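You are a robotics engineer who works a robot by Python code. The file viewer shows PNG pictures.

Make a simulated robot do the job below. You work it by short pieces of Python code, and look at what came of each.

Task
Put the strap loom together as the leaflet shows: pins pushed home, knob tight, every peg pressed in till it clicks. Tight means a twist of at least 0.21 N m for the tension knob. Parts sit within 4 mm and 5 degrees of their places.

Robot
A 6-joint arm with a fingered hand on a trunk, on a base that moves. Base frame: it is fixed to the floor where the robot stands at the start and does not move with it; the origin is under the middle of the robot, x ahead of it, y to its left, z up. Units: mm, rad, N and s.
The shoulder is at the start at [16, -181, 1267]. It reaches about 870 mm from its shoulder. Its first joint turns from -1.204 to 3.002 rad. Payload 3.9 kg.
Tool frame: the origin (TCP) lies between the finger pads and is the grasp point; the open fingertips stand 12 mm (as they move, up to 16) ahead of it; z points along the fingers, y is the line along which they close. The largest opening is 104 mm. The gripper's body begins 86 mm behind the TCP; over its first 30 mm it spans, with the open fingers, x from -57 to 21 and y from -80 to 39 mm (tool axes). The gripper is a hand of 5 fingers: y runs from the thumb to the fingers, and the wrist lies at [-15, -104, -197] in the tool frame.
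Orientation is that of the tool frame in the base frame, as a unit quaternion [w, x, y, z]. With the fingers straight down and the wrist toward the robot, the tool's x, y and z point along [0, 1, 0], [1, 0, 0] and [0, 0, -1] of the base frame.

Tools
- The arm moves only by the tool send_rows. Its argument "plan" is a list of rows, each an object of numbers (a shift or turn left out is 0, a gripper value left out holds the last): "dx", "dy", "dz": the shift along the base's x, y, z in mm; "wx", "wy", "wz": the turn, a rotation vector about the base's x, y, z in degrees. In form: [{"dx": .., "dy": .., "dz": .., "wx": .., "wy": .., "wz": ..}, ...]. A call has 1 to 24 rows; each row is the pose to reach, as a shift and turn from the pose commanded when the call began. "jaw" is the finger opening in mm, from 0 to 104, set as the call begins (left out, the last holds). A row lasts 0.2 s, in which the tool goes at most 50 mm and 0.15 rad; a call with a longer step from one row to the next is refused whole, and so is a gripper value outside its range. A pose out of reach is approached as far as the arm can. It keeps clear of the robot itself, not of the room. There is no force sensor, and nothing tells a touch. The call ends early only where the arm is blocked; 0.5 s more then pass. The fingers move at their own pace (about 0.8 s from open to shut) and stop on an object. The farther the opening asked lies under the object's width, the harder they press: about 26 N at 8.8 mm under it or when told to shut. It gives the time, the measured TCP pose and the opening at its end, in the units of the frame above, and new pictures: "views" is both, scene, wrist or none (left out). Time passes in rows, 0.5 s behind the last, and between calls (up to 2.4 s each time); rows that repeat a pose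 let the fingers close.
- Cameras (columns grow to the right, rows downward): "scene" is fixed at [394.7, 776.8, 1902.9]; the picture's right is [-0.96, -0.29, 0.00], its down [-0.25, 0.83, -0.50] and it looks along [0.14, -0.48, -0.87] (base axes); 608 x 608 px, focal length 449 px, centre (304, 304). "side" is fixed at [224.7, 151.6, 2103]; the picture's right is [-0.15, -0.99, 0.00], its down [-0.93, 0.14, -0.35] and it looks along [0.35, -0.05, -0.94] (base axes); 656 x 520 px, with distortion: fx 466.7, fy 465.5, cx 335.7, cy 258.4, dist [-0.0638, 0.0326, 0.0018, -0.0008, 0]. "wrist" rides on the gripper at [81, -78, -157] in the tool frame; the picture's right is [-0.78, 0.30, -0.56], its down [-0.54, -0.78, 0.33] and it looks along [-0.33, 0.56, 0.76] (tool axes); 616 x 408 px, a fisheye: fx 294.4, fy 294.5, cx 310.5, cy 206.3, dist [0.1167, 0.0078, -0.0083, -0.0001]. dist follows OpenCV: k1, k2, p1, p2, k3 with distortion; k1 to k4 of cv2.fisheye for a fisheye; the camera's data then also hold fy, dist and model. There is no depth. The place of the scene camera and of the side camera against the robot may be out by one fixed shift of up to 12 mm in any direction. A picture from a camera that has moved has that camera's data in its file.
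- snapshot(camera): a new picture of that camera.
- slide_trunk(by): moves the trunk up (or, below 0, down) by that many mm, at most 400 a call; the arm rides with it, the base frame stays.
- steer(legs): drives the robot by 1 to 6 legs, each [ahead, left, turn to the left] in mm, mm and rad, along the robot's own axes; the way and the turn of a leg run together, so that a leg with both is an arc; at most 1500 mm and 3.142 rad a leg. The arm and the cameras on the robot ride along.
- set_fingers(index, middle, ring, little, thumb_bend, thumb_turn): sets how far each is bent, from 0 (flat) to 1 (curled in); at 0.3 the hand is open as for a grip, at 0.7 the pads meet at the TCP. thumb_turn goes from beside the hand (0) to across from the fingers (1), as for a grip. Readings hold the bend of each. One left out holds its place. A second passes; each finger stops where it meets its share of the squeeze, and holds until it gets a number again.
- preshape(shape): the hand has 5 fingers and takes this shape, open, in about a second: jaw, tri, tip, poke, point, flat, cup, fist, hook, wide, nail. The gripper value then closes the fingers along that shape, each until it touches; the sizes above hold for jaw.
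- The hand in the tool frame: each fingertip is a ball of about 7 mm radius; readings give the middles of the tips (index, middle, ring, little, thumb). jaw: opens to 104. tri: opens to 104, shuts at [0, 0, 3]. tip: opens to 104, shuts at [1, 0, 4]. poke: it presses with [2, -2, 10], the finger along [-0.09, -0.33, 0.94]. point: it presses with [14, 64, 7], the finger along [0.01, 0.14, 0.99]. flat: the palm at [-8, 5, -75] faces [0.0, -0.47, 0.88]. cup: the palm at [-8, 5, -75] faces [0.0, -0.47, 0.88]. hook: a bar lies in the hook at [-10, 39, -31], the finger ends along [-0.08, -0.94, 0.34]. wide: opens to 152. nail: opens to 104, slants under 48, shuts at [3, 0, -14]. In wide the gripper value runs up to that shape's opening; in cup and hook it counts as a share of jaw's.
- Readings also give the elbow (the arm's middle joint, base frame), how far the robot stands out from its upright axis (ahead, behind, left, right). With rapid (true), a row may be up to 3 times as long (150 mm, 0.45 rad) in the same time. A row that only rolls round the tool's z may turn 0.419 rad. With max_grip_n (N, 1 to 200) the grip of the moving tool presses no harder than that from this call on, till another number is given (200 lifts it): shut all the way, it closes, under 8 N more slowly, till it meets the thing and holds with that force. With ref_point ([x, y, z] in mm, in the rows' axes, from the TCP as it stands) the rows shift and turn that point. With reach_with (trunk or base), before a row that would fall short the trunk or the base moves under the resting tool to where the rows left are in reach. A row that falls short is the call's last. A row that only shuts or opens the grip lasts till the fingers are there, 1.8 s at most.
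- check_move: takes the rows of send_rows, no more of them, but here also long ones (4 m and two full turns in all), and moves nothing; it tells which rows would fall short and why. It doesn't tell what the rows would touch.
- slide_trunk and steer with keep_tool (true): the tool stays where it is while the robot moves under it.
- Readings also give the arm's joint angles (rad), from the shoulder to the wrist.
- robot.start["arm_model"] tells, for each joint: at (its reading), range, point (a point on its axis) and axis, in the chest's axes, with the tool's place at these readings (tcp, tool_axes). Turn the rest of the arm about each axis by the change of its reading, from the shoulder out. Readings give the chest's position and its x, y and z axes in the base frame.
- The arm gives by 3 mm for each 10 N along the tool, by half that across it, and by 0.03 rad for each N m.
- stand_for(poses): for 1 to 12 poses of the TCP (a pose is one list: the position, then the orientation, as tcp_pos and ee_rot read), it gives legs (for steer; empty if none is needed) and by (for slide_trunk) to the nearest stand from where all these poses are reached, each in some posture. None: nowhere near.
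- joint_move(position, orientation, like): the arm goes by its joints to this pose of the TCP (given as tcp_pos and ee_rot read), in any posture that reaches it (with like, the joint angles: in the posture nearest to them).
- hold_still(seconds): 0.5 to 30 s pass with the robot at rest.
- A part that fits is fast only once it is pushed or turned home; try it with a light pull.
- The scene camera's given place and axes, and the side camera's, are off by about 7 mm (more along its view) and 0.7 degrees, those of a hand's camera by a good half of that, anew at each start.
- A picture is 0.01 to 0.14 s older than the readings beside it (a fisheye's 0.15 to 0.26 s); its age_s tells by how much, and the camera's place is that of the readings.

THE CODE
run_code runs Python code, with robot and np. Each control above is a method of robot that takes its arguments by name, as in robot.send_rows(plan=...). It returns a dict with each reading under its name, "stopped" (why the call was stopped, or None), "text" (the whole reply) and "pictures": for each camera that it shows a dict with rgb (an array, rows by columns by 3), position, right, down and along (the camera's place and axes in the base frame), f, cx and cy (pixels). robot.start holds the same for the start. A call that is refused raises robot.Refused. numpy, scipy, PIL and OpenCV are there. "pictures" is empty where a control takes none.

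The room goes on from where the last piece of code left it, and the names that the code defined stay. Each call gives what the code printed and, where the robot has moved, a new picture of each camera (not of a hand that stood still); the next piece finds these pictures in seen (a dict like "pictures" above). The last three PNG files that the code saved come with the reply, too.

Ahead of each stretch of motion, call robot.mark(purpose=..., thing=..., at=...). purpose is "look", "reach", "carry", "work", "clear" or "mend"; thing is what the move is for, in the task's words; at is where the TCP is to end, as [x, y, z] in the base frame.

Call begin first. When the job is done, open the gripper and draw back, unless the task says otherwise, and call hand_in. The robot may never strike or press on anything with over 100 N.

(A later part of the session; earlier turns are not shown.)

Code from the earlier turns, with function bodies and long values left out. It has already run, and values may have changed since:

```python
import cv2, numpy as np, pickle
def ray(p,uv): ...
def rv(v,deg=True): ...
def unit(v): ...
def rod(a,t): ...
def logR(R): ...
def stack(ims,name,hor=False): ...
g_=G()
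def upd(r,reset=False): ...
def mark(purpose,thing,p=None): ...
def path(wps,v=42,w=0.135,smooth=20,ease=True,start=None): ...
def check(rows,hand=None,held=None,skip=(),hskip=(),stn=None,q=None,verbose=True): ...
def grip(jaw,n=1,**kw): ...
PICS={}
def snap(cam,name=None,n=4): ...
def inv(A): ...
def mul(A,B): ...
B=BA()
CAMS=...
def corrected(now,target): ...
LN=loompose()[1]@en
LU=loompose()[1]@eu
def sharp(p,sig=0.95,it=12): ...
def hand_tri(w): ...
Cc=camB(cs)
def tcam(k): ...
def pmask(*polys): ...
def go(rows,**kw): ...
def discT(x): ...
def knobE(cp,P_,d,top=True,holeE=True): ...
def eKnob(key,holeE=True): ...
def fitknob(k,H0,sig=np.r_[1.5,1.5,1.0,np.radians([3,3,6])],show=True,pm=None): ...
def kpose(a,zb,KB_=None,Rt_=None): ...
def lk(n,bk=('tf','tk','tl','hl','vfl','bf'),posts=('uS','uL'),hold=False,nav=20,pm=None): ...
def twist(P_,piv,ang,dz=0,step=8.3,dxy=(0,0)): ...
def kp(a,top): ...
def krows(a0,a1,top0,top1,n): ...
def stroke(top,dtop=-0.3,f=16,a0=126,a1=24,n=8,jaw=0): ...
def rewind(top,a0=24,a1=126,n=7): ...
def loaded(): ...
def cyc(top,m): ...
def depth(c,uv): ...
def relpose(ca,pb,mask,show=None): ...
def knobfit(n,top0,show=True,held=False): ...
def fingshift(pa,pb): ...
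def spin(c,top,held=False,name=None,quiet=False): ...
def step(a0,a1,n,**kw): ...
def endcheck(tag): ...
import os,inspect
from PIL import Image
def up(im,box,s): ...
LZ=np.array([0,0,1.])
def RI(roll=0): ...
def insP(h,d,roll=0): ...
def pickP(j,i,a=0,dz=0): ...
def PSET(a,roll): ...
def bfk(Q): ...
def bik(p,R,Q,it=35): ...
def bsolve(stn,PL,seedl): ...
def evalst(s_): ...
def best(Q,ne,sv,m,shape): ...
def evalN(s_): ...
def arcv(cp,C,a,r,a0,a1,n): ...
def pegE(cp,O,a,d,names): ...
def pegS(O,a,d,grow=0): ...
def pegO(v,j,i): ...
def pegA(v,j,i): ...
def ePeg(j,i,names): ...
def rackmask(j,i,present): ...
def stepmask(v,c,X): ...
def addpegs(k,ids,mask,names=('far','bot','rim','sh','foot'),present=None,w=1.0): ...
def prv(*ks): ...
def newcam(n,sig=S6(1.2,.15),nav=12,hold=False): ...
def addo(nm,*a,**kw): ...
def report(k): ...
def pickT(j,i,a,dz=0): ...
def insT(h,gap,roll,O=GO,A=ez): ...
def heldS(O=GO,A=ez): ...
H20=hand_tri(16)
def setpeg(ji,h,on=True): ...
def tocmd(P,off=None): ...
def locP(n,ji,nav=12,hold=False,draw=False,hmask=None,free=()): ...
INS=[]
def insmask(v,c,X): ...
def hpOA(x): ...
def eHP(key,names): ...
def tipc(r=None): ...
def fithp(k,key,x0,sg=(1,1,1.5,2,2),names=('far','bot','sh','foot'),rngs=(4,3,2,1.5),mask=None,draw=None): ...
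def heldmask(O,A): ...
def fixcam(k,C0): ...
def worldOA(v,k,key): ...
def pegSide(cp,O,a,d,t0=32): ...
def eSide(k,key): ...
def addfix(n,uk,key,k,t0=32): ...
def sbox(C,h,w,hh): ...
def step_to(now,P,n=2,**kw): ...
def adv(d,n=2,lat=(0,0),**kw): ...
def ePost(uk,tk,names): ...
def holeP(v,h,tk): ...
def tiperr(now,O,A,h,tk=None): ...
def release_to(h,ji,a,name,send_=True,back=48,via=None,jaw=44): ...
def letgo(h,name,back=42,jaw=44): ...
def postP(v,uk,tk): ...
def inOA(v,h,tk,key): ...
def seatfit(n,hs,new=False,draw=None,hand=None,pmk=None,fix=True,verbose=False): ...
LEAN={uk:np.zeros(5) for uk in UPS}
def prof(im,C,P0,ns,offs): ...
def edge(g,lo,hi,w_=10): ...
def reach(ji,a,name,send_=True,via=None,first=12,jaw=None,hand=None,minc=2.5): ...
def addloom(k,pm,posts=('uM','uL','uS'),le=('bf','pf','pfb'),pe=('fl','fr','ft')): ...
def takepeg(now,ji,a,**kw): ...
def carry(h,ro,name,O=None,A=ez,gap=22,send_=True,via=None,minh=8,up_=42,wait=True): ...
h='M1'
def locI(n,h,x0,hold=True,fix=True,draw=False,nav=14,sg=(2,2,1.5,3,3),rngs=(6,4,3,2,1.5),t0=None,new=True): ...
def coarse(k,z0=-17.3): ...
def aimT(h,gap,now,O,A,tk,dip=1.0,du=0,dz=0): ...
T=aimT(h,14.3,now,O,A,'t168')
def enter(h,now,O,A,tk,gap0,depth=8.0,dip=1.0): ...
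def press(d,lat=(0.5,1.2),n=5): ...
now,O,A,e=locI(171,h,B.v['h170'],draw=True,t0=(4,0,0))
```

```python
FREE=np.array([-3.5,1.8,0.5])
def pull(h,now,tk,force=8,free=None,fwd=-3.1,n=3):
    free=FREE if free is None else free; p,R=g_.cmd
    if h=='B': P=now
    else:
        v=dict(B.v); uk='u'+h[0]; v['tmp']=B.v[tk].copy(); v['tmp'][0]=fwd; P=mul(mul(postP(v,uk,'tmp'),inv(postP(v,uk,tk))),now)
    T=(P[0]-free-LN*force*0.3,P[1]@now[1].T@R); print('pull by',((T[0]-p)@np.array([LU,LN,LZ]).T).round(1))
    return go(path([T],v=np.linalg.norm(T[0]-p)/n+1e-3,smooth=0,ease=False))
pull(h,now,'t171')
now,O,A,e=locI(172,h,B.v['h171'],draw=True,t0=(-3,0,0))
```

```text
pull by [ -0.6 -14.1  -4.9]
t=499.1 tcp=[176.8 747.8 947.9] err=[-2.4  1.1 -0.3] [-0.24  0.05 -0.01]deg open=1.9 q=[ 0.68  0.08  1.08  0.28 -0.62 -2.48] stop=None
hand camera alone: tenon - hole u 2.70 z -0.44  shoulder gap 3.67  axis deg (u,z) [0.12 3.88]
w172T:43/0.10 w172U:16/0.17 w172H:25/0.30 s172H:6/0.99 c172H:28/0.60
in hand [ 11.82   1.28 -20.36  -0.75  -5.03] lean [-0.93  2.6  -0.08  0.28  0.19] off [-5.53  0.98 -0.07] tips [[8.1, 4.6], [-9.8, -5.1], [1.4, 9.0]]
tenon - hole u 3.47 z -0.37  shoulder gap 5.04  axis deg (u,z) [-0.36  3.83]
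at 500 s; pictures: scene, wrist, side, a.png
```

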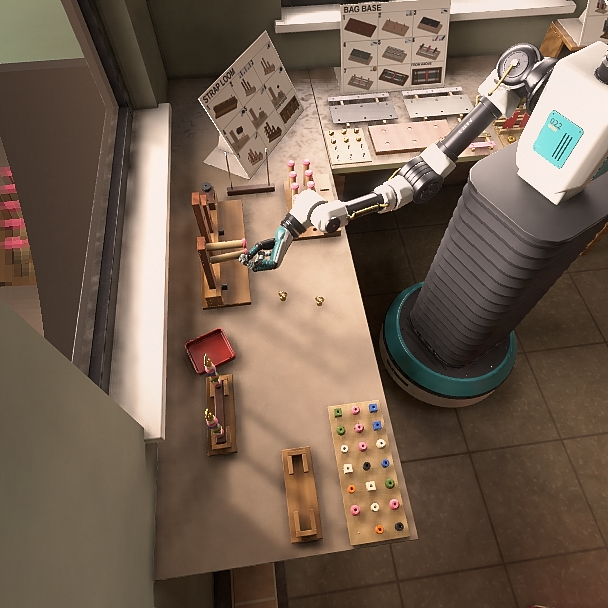

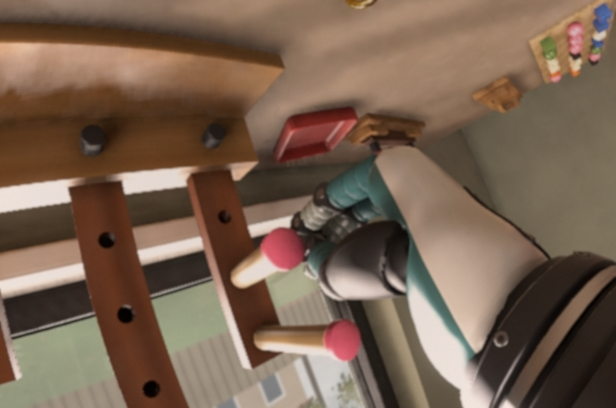

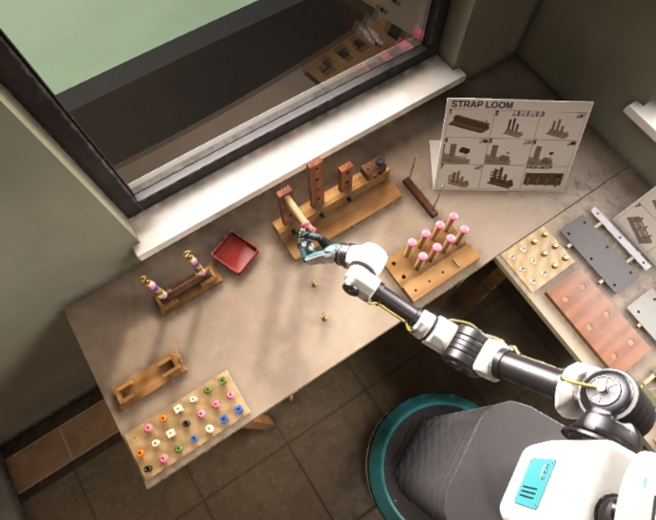

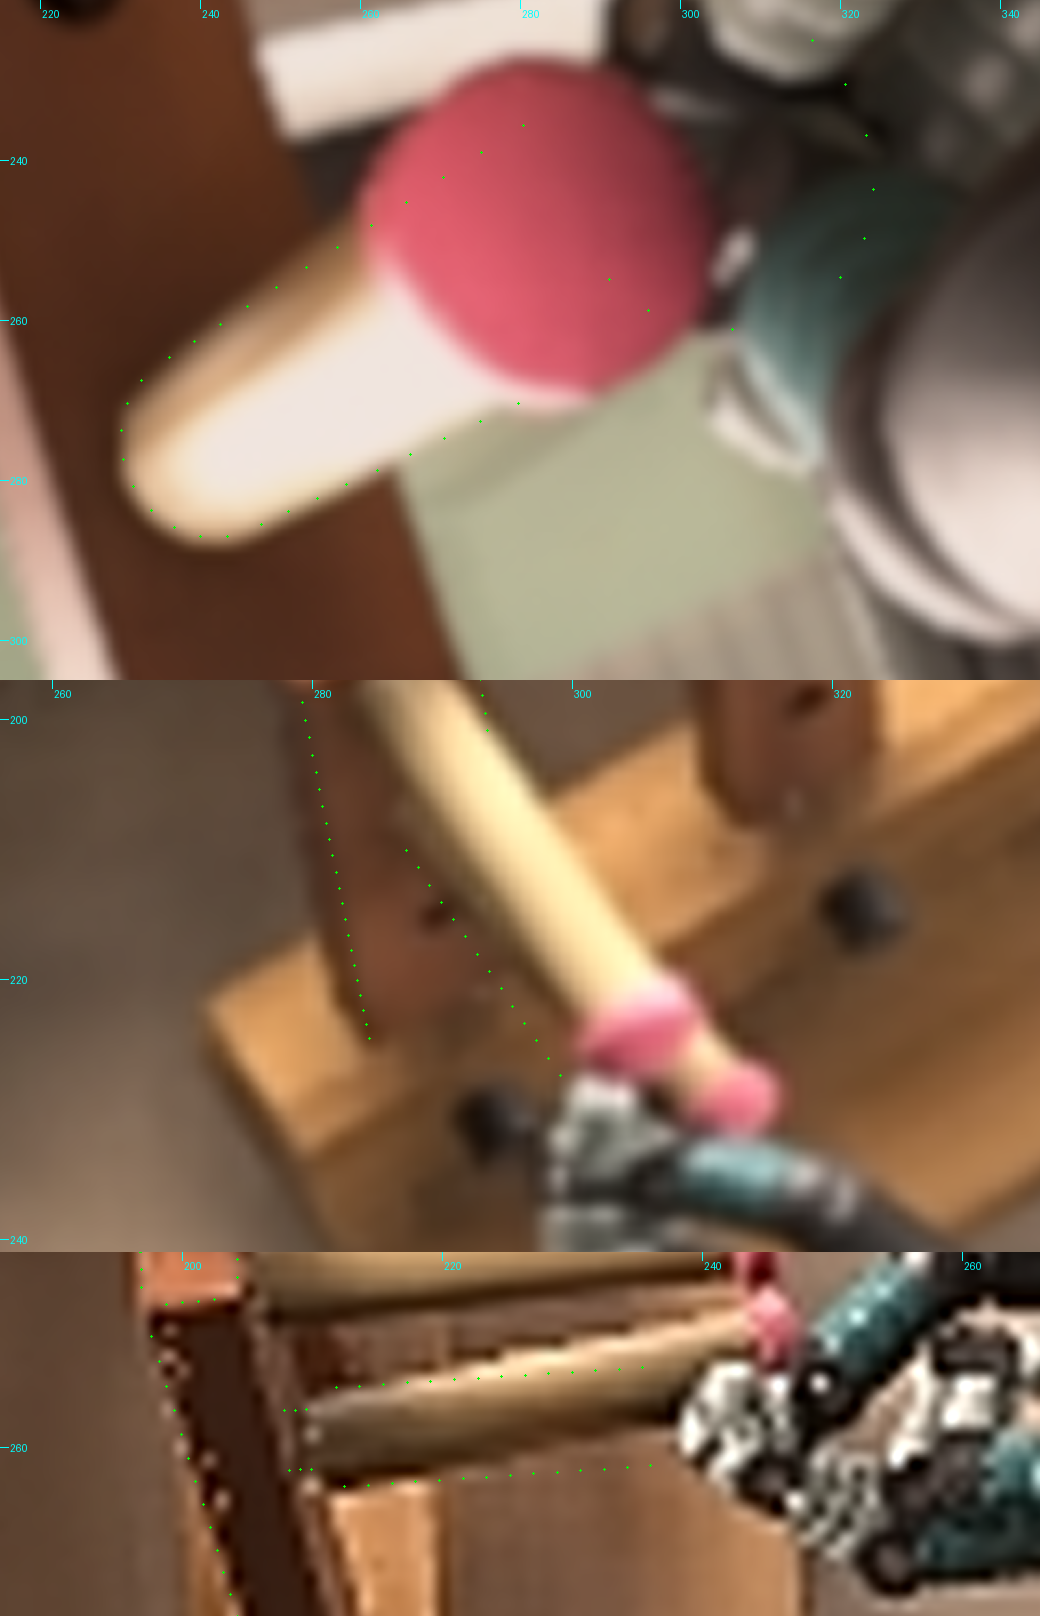

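```python
k='w172'; print(g_.r['fingertips'],g_.r['bend'])
c=tcam(k)(B.v)
def solveO(px,z0):
    d=ray(c,np.array([px],float)); d=d[0] if d.ndim>1 else d; return c['position']+d*(z0-c['position'][2])/d[2]
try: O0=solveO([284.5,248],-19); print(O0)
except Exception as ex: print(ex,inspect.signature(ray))
S0_=solveO([242,277],77); A0_=unit(S0_-O0); x0=np.r_[O0,np.degrees(np.arctan(A0_[:2]/A0_[2]))]; print(x0)
B.par('h172',x0,(3,3,3,4,4)); addo(k+'H',tcam(k),eHP('h172',('far','bot','sh','foot'))); B.solve(['h172'],only=[k+'H'],rngs=(4,3,2))
B.solve(['h172','t172','dw172','os172','oc172'],only=[o['name'] for o in B.obs if o['name'][1:4]=='172' and o['name']!='s172H'],rngs=(3,2,1.5)); O,A=hpOA(B.v['h172']); now=CAMS[k](B.v)['tcpc']; prv('h172','t172'); tiperr(now,O,A,h,'t172'); print((now[0]-g_.cmd[0]).round(1),'axis at tips',O+A*(3-O[2]))
stack([B.draw([k+'H'],(215,190,375,305),6.5),B.draw(['c172T','c172H'],sbox(Cc,h,40,22),13)],'a.png');
```

```text
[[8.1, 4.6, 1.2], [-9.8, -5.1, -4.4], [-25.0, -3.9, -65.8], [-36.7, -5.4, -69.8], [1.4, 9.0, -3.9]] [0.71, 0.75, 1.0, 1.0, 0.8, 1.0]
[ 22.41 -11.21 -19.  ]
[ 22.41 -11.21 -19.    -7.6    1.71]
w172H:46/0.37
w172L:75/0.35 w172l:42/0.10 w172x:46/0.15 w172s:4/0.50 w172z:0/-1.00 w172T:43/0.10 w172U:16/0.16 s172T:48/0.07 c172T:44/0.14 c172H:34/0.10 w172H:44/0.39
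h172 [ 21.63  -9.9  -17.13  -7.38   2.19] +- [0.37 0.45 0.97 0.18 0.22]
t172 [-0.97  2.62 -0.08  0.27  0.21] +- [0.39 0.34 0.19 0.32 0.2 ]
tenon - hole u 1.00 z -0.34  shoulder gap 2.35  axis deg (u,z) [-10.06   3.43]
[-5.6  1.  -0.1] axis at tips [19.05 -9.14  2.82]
at 500 s; pictures: a.png
```

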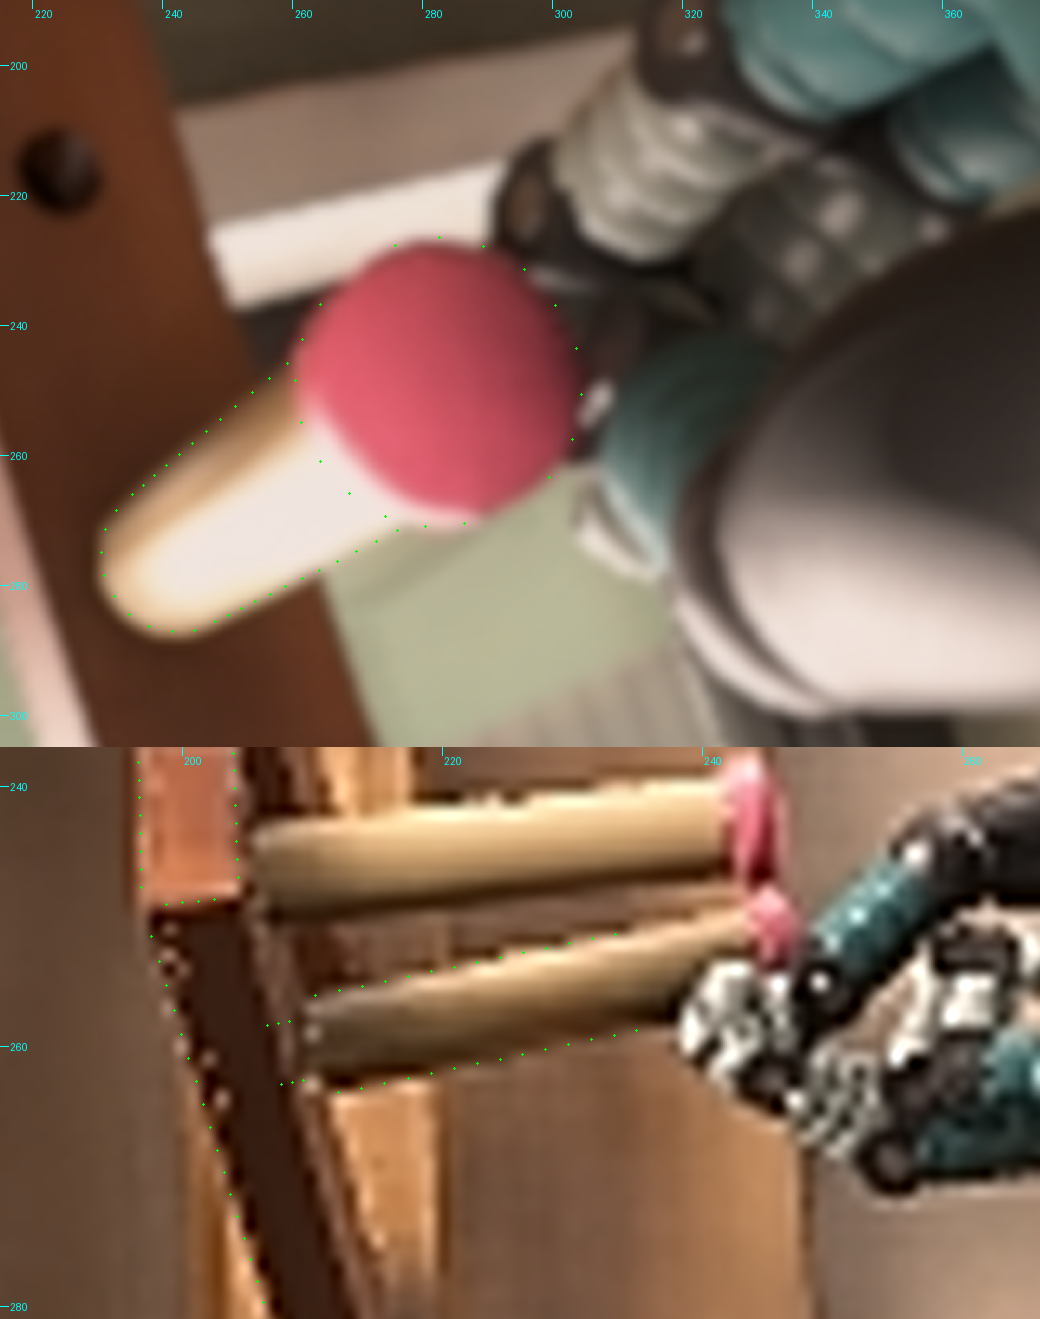

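```python
mark('mend','peg 2',g_.cmd[0]); grip(46); INS.append('M1')
upd(robot.hold_still(seconds=0.5)); k=newcam(173,nav=16); snap('side','s173',n=12); snap('scene','c173',n=12)
stack([Image.fromarray(up(sharp(PICS[k]),(180,170,400,380),5)),Image.fromarray(up(PICS['c173']['rgb'],sbox(Cc,h,42,22),13))],'b.png'); print(g_.r['fingertips'])
```

```text
t=501.0 tcp=[177.7 746.5 947. ] err=[-1.5 -0.2 -1.2] [-0.31  0.06  0.14]deg open=46.6 q=[ 0.68  0.08  1.08  0.28 -0.62 -2.48] stop=None
[[9.1, 30.1, 3.7], [-8.7, 29.7, 3.5], [-25.0, -7.0, -54.7], [-36.2, -7.8, -62.1], [0.2, -32.7, 3.5]]
at 502 s; pictures: scene, wrist, side, b.png
```

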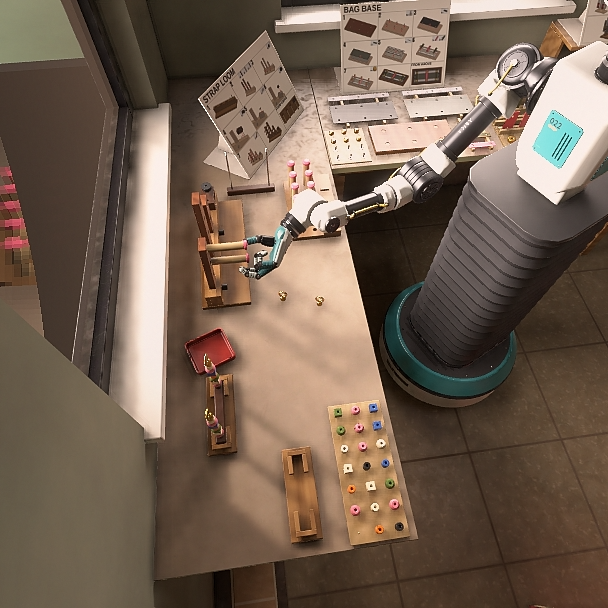

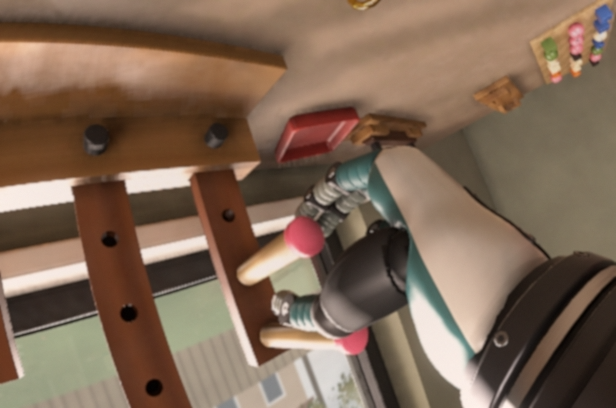

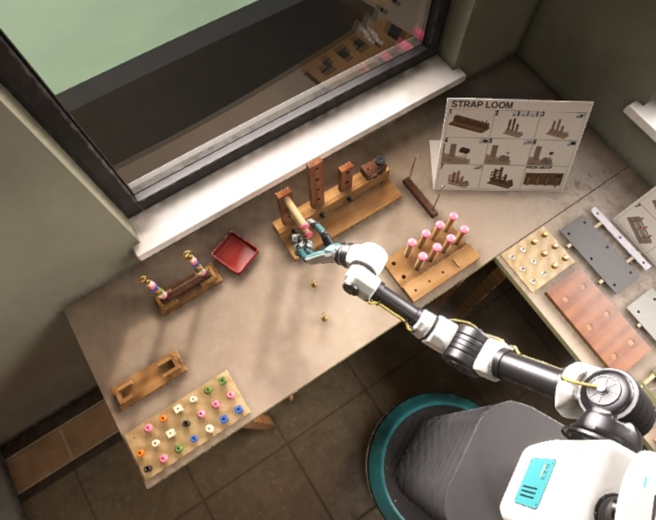

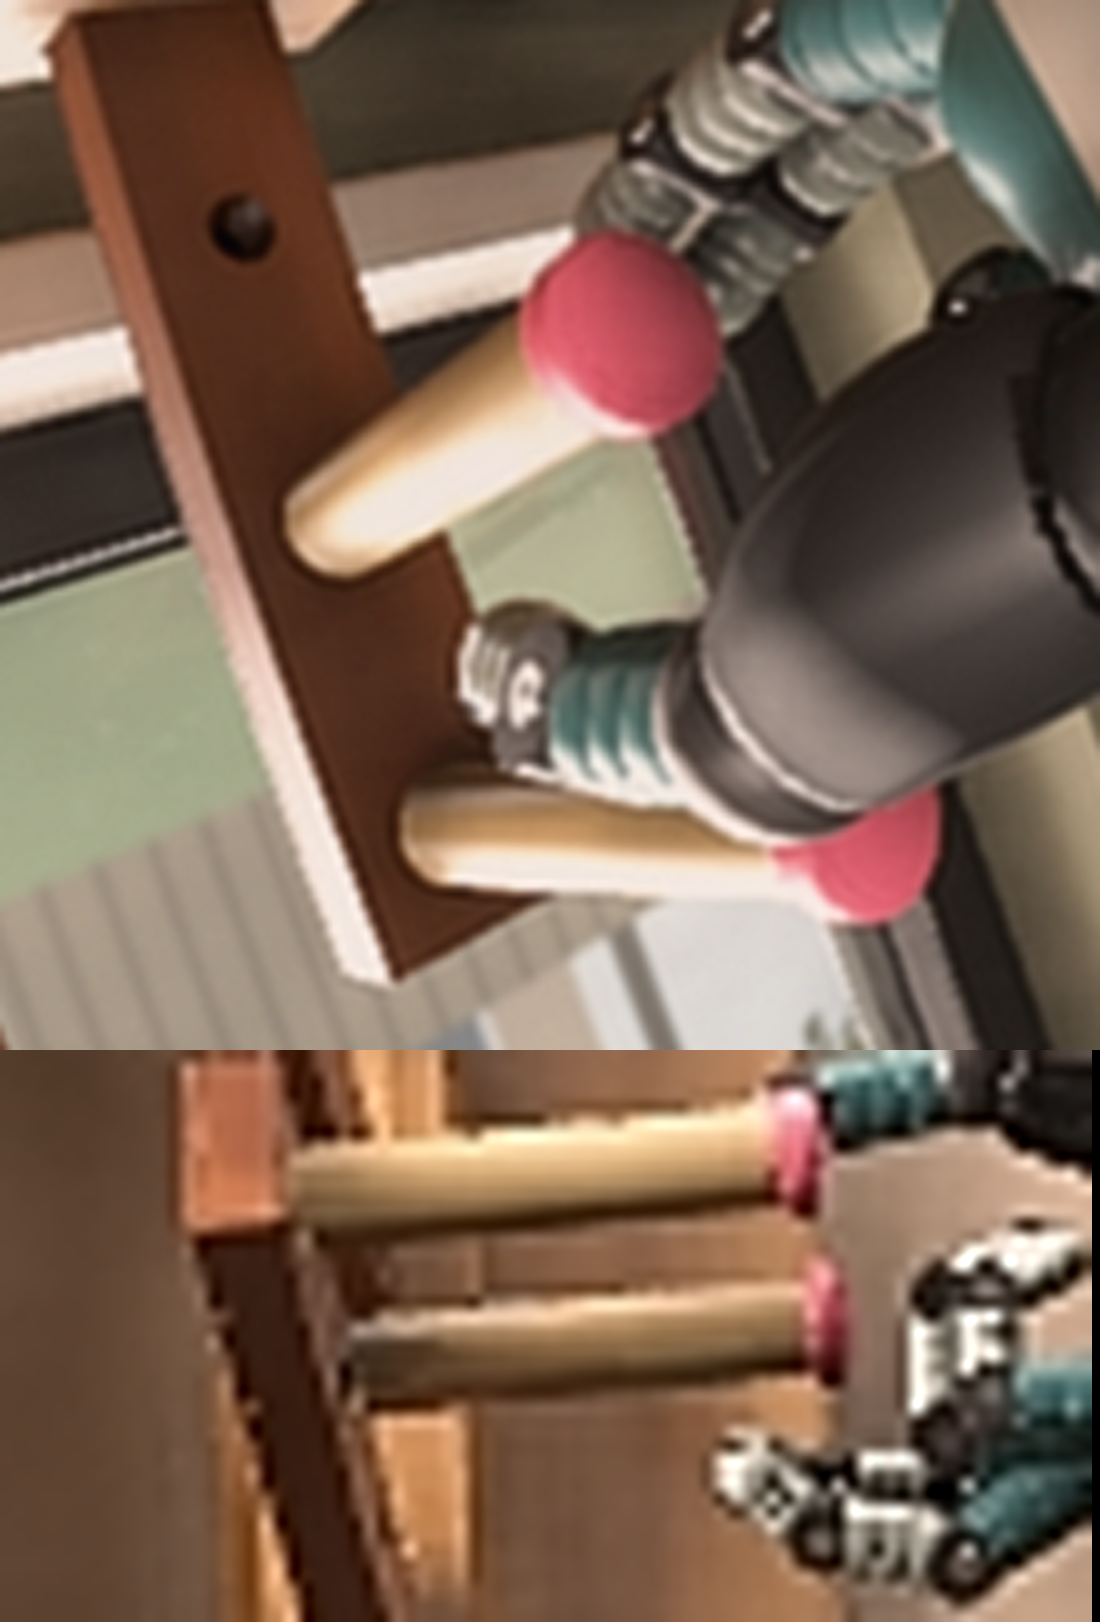

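```python
s4=open('peg4.py').read().replace("for h in INS: B.par(key(h),[0,0,0],[2,1,1])","for h in INS: B.par(key(h),SEAT.get(h,[0,0,0]),[3,3,3]); B.m[key(h)][:]=0").replace("for h in hs: print(h,","for h in hs: SEAT[h]=B.v[key(h)].copy(); print(h,")
open('peg4.py','w').write(s4); exec(s4)
SEAT={'M2':np.array([1.8,1.1,-2.4]),'M1':np.array([1,-3,3.])}
LEAN['uM'][:]=(-2.8,0,0,0,0)
HM3=[(303,222),(305,190),(335,160),(380,142),(420,142),(616,262),(616,408),(460,408),(405,310),(335,342),(270,318),(270,286),(318,290),(330,250),(326,228),(312,214)]
now=seatfit(173,['M2','M1'],draw=(150,170,420,390),pmk=pmask(HM3),verbose=True); print((now[0]-g_.cmd[0]).round(2))
```

```text
w173L:74/0.29 w173TuM:40/0.08 w173UuM:16/0.10 w173TuL:41/0.10 w173UuL:47/0.12 w173TuS:6/0.10 w173UuS:0/-1.00 w173IM2:27/0.13 w173IM1:47/0.47 s173TuM:40/0.10 s173TuL:77/0.16 s173TuS:51/0.14 s173IM2:23/0.47 s173IM1:14/0.96 c173TuM:24/0.14 c173TuL:24/0.11 c173TuS:22/0.15 c173IM2:23/0.11 c173IM1:24/0.12
uM lean [-3.21 -0.   -0.06 -0.08 -0.13]; uL lean [ 0.16 -0.34  0.01 -0.14  0.14]; uS lean [ 0.2   0.03  0.    0.09 -0.03]; 
M2 gap, tilt u, z [ 1.14  0.93 -1.4 ] +- [0.5  0.48 0.25]
M1 gap, tilt u, z [ 1.68 -3.5   4.84] +- [0.5  0.43 0.19]
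[-3.33  1.24  0.03]
at 502 s; pictures: a.png
```

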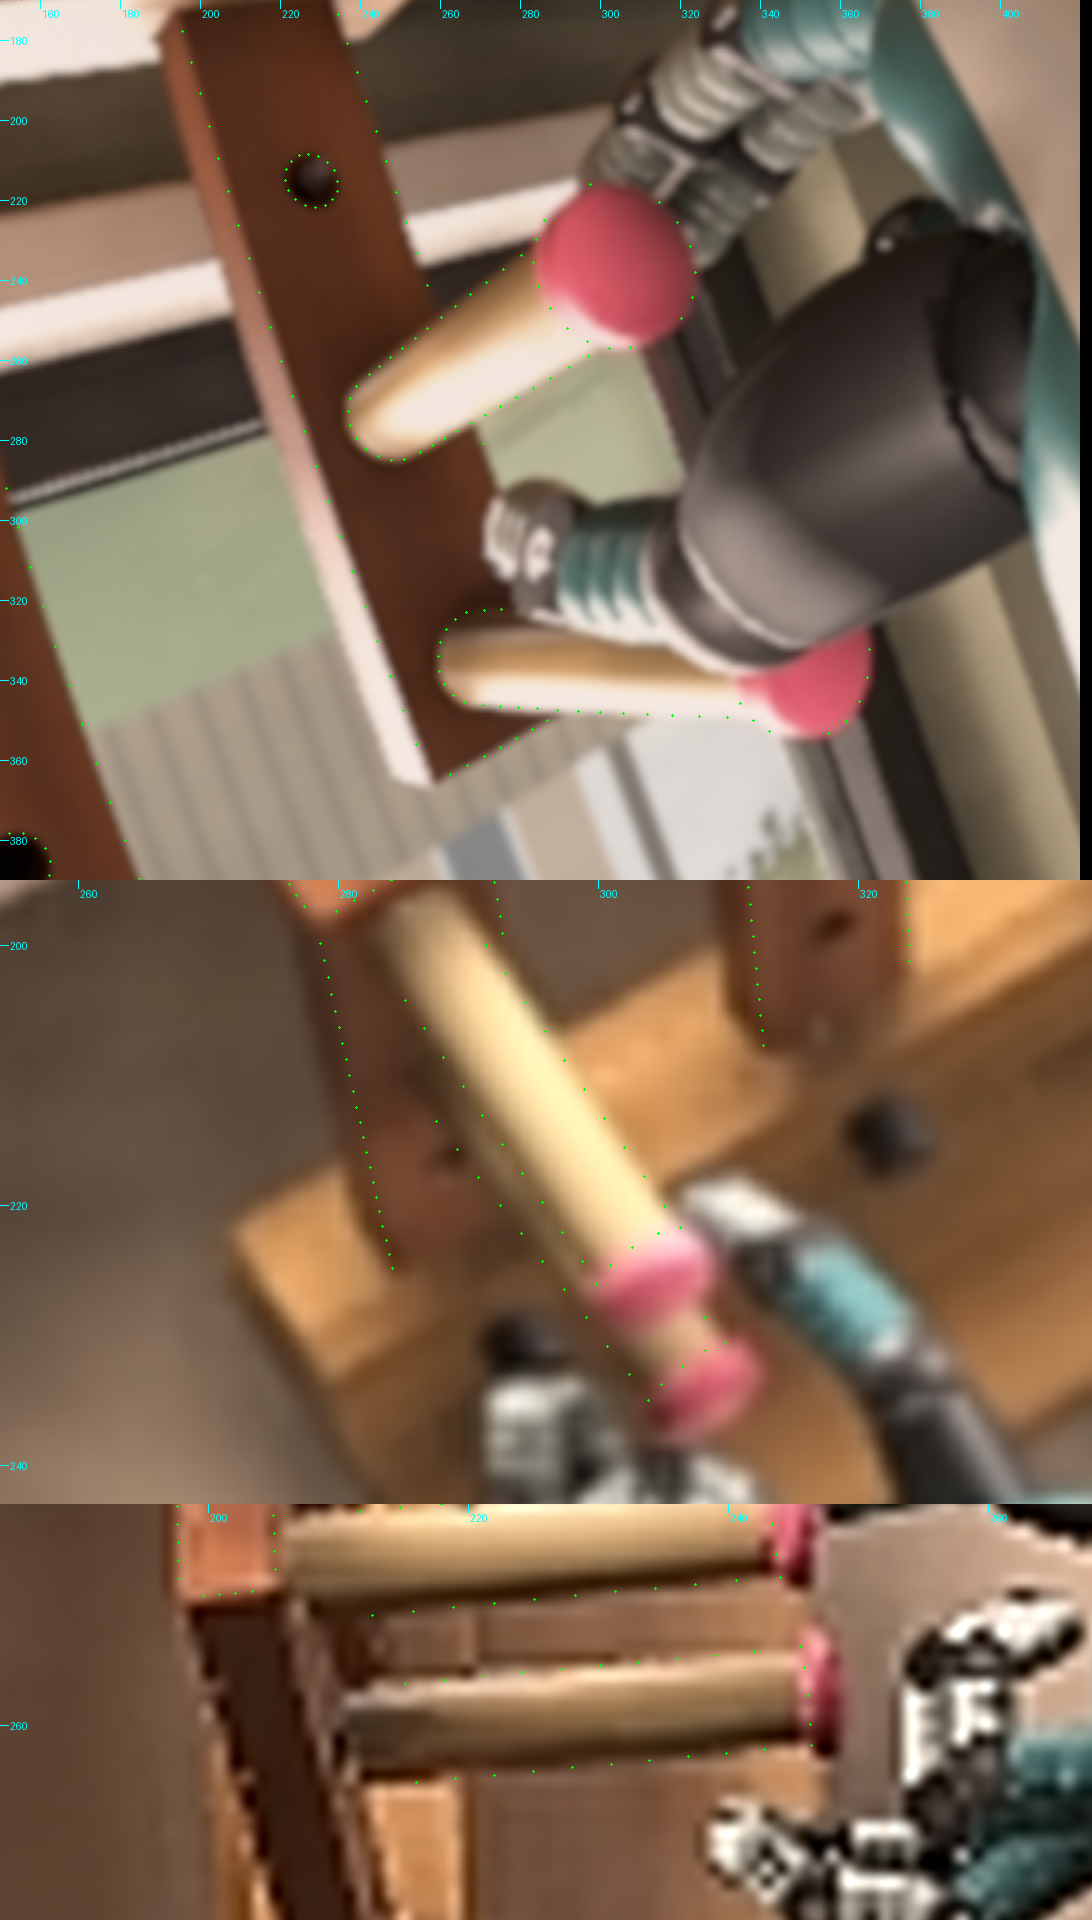

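```python
Ow,Aw=inOA(B.v,'M1','t173M','ip173M1'); print('peg in tool',(now[1].T@(Ow-now[0])).round(1),np.degrees((now[1].T@Aw)[:2]).round(1))
Gw=Ow+Aw*20.5   # grip point on the shaft
Rw=rod(LU,-np.radians(0.3))@RI(135); T=(Gw-Rw@np.array([0.3,0.5,3.5]),Rw); Tc=corrected(now,T); print('move',((Tc[0]-g_.cmd[0])@np.array([LU,LN,LZ]).T).round(1),np.degrees(logR(T[1]@now[1].T)).round(1))
setpeg((9,9),'M1'); check([T],hand_tri(46),skip=('inM1','ihM1'))
mark('mend','peg 2',Tc[0]); step_to(now,T,n=2); r=grip(0,max_grip_n=16); print(r['fingertips'])
INS.remove('M1'); now,O,A,e=locI(174,h,np.r_[0,0,-17,0,0],draw=True,t0=(-3,0,0))
```

```text
peg in tool [ 12.1   4.5 -18.1] [-4.2 -3.9]
move [ 5.3 -1.1 -9.1] [-0.4  0.  -3.4]
rows=1 ikerr=0.0 marg=0.46 sv=-58..-58 dq=0.11 arm=(143.7, 'ihM2', 0) hand=(24.6, 'ihM2', 88, 0) held=(1000000000.0,) qend=[ 0.68  0.06  1.03  0.17 -0.57 -2.38]
t=502.8 tcp=[183.5 746.2 937.1] err=[-1.   0.5 -2. ] [-0.17 -0.05  0.08]deg open=46.6 q=[ 0.67  0.06  1.04  0.18 -0.57 -2.39] stop=None
t=505.0 tcp=[184.8 746.7 938.2] err=[ 0.3  1.  -0.9] [ 0.03 -0.05  0.27]deg open=12.3 q=[ 0.67  0.06  1.04  0.18 -0.57 -2.39] stop=None
[[8.4, 10.3, 3.8], [-9.4, 12.6, 3.7], [-24.9, -7.4, -59.6], [-35.8, -7.9, -66.2], [-0.6, -14.4, 2.4]]
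hand camera alone: tenon - hole u 0.33 z -0.52  shoulder gap 2.33  axis deg (u,z) [-3.61  4.44]
w174T:42/0.07 w174U:16/0.07 w174H:28/0.26 s174H:14/0.97 c174H:33/0.10
in hand [  3.02   0.06 -17.36  -6.33  -1.55] lean [-2.72  0.66 -0.04  0.01  0.09] off [-3.04  1.37 -0.41] tips [[8.4, 10.3], [-9.4, 12.6], [-0.6, -14.4]]
tenon - hole u 0.44 z -0.42  shoulder gap 2.51  axis deg (u,z) [-3.58  4.66]
at 505 s; pictures: scene, wrist, side, a.png
```

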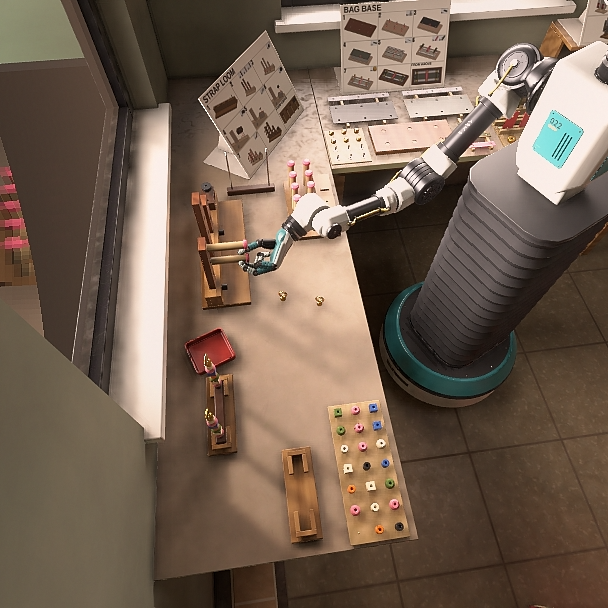

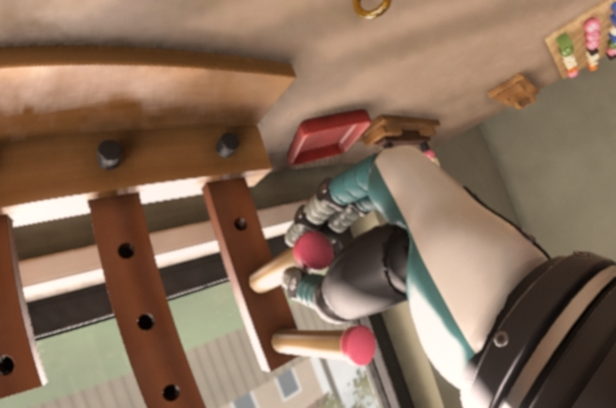

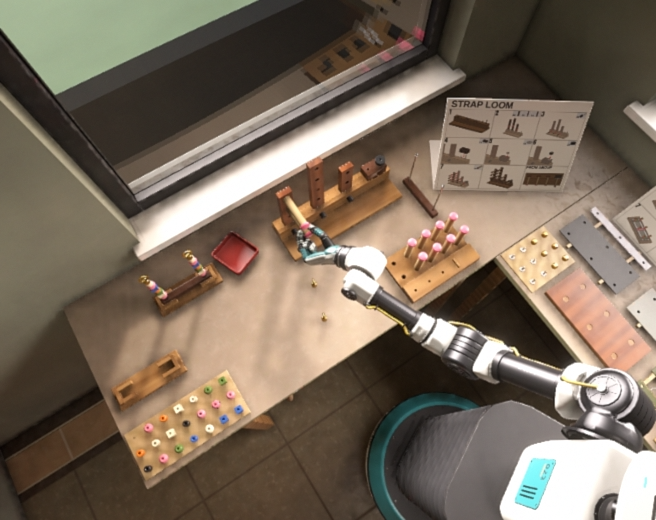

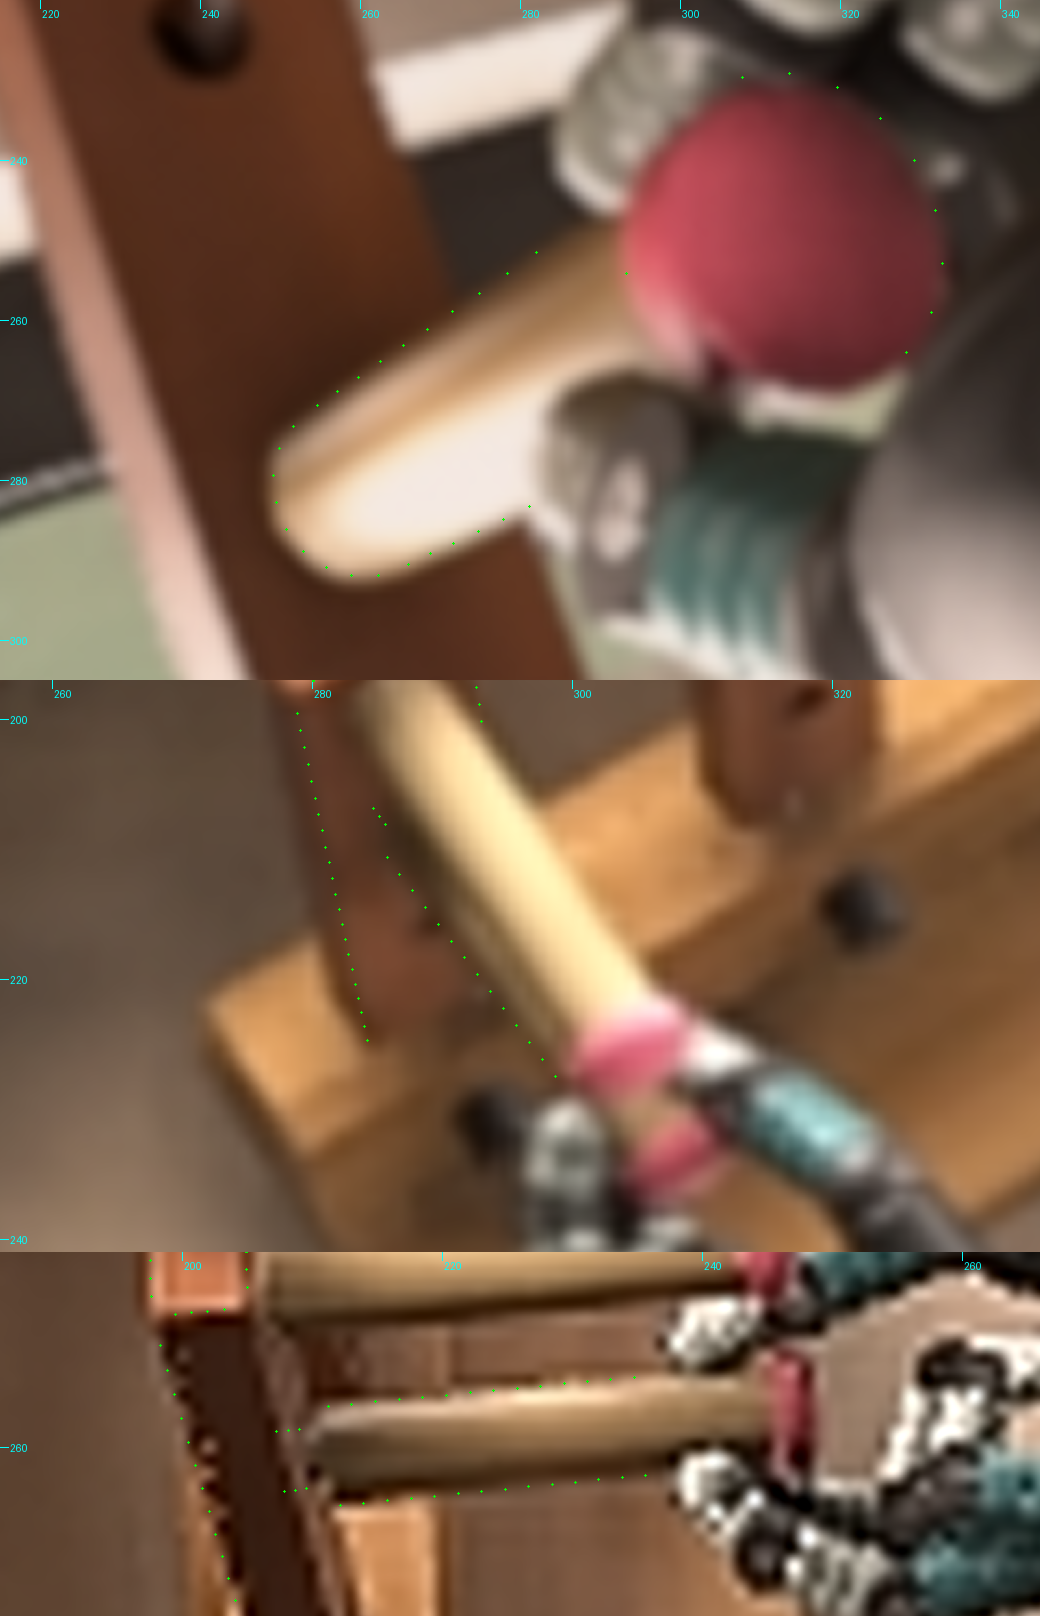

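```python
def homeT(h,now,O,A,back=4.0,extra=4.5,sag=(0.4,0.9)):
    """command that takes the gripped spot to where it lies with the peg square and home"""
    g=O+A*(3.5-O[2])/A[2]; d=B.v['pg'][3]-(3.5-O[2]); B.v['tmp']=np.array([back,0,0,0,0.]); H,Nn=holeP(B.v,h,'tmp'); want=H-Nn*d
    return g_.cmd[0]+(want-(now[0]+now[1]@g))+LN*extra+LU*sag[0]+LZ*sag[1],g_.cmd[1]
T=homeT(h,now,O,A); d=T[0]-g_.cmd[0]; print((d@np.array([LU,LN,LZ]).T).round(1)); lat=d-LN*(d@LN); p,R=g_.cmd
go([(p+lat*a+LN*(d@LN)*b,R) for a,b in((.35,.15),(.7,.35),(1,.6),(1,.82),(1,1))])
now,O,A,e=locI(175,h,B.v['h174'],draw=True,t0=(4,0,0))
```

```text
[-5.4 10.6 10.7]
t=506.9 tcp=[178.  753.4 948.3] err=[-1.  -2.8 -1.6] [-0.32  0.02  0.29]deg open=11.9 q=[ 0.71  0.06  1.    0.18 -0.58 -2.39] stop=None
hand camera alone: tenon - hole u -0.74 z 0.13  shoulder gap -0.46  axis deg (u,z) [ 0.35 -0.39]
w175T:43/0.08 w175U:16/0.10 w175H:27/0.18 s175H:13/1.41 c175H:33/0.11
in hand [ -0.57  -0.64 -18.19   1.06   0.25] lean [ 3.88 -0.31  0.01 -0.04  0.04] off [-3.72 -2.81 -1.59] tips [[8.4, 10.3], [-9.4, 12.6], [0.3, -14.8]]
tenon - hole u -0.21 z 0.08  shoulder gap 0.46  axis deg (u,z) [ 0.3  -0.24]
at 507 s; pictures: scene, wrist, side, a.png
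```

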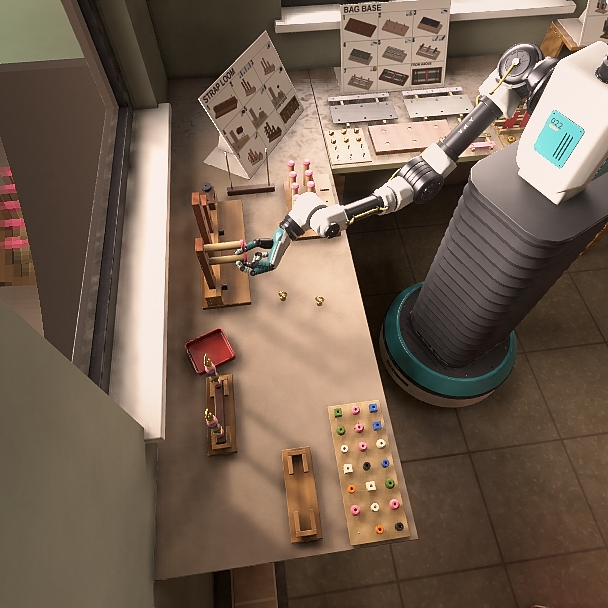

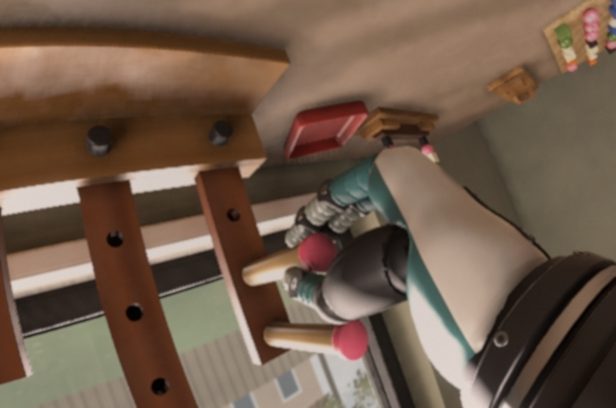

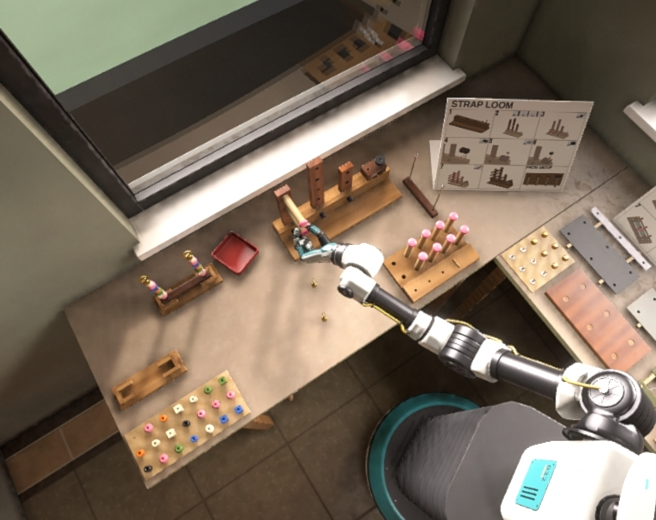

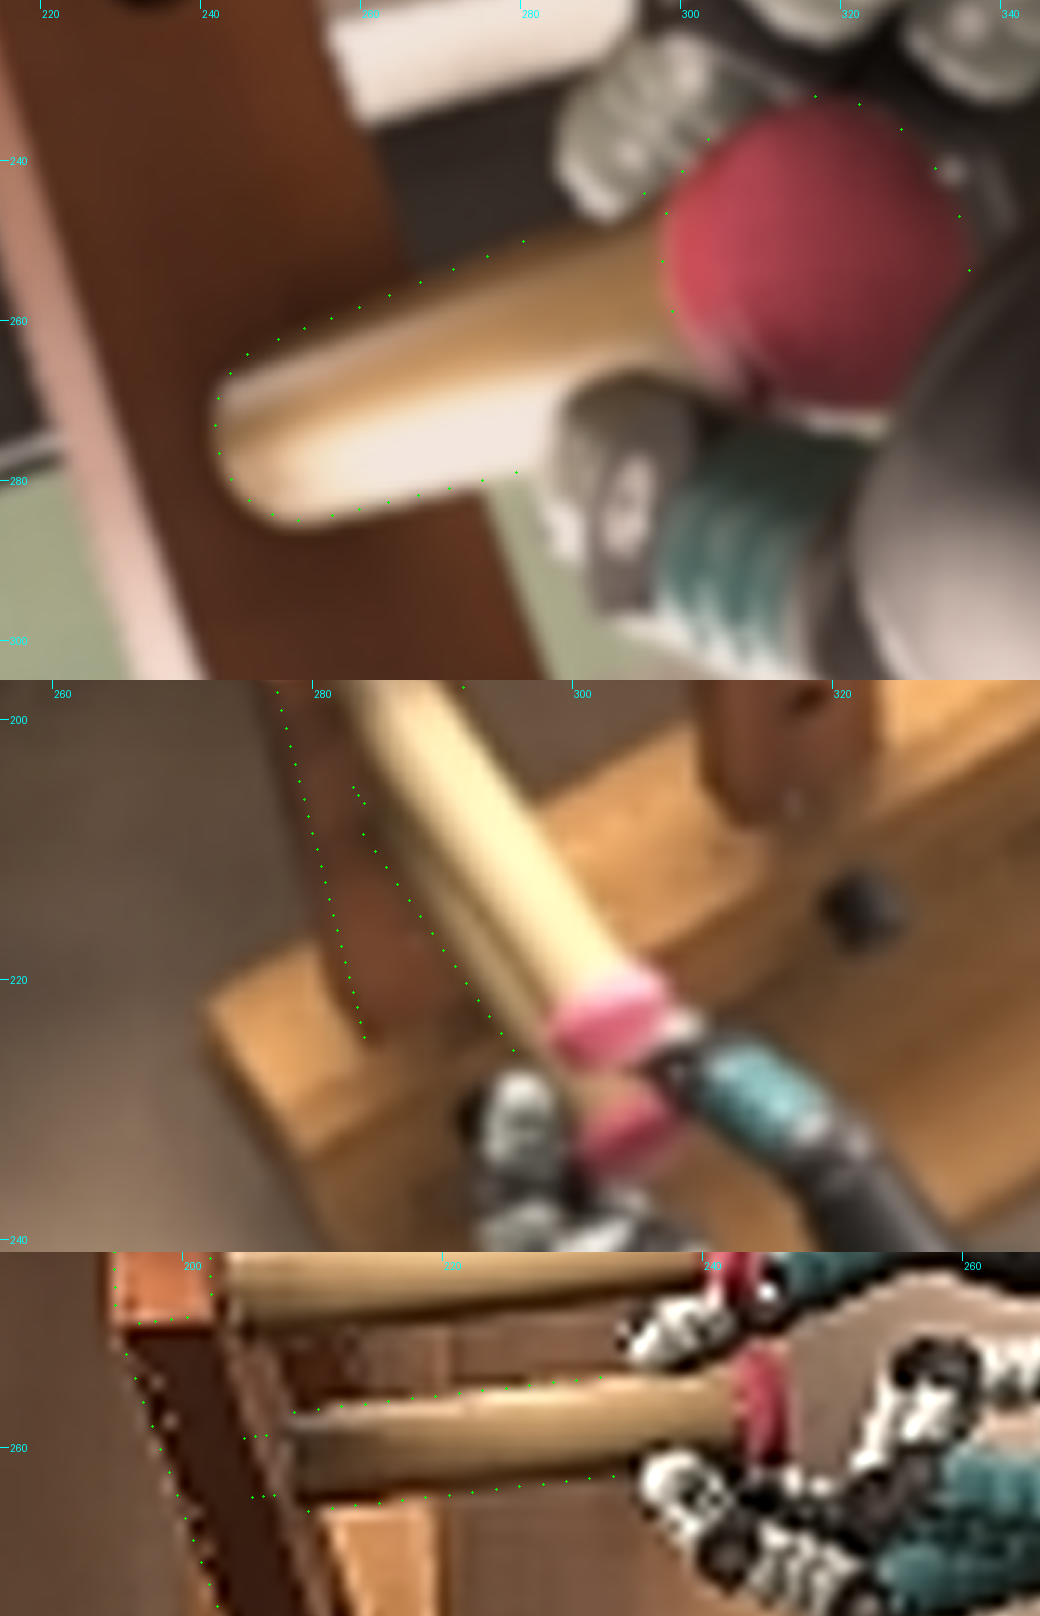

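```python
press(2.8,lat=(0.1,0.4),n=1)
now,O,A,e=locI(176,h,B.v['h175'],t0=(4,0,0))
letgo('M1','peg 2',back=46)
upd(robot.hold_still(seconds=0.5)); SEAT['M1']=np.zeros(3); LEAN['uM'][:]=(-2.8,0,0,0,0)
now=seatfit(177,['M2','M1'],new=True,draw=(150,170,420,390),verbose=False); print((now[0]-g_.cmd[0]).round(2))
```

```text
t=508.0 tcp=[178.2 754.1 946.5] err=[-0.9 -4.9 -3.8] [-0.4   0.15  0.32]deg open=11.6 q=[ 0.72  0.06  0.99  0.18 -0.57 -2.39] stop=None
hand camera alone: tenon - hole u -0.44 z 0.09  shoulder gap -0.51  axis deg (u,z) [ 0.25 -0.53]
w176T:43/0.07 w176U:16/0.13 w176H:28/0.18 s176H:14/1.32 c176H:33/0.10
in hand [ -0.48  -0.98 -18.84   1.18   0.39] lean [ 4.16 -0.16 -0.01 -0.    0.03] off [-3.84 -4.47 -1.89] tips [[8.4, 10.3], [-9.4, 11.4], [0.3, -14.8]]
tenon - hole u -0.09 z 0.01  shoulder gap 0.13  axis deg (u,z) [ 0.26 -0.37]
t=510.5 tcp=[180.  715.2 948.4] err=[ 0.4  2.2 -1.9] [-0.1  -0.1   0.13]deg open=44.0 q=[ 0.57  0.03  1.24  0.1  -0.67 -2.33] stop=None
uM lean [-3.13 -0.03 -0.   -0.22  0.13]; uL lean [ 0.2  -0.29  0.03 -0.06  0.08]; uS lean [ 0.2   0.32  0.02 -0.07 -0.19]; 
M2 gap, tilt u, z [ 1.19  0.63 -1.11] +- [0.61 0.47 0.24]
M1 gap, tilt u, z [ 0.23 -0.25 -0.56] +- [0.55 0.45 0.2 ]
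[-2.98  2.43  0.13]
at 511 s; pictures: scene, wrist, side, a.png
```

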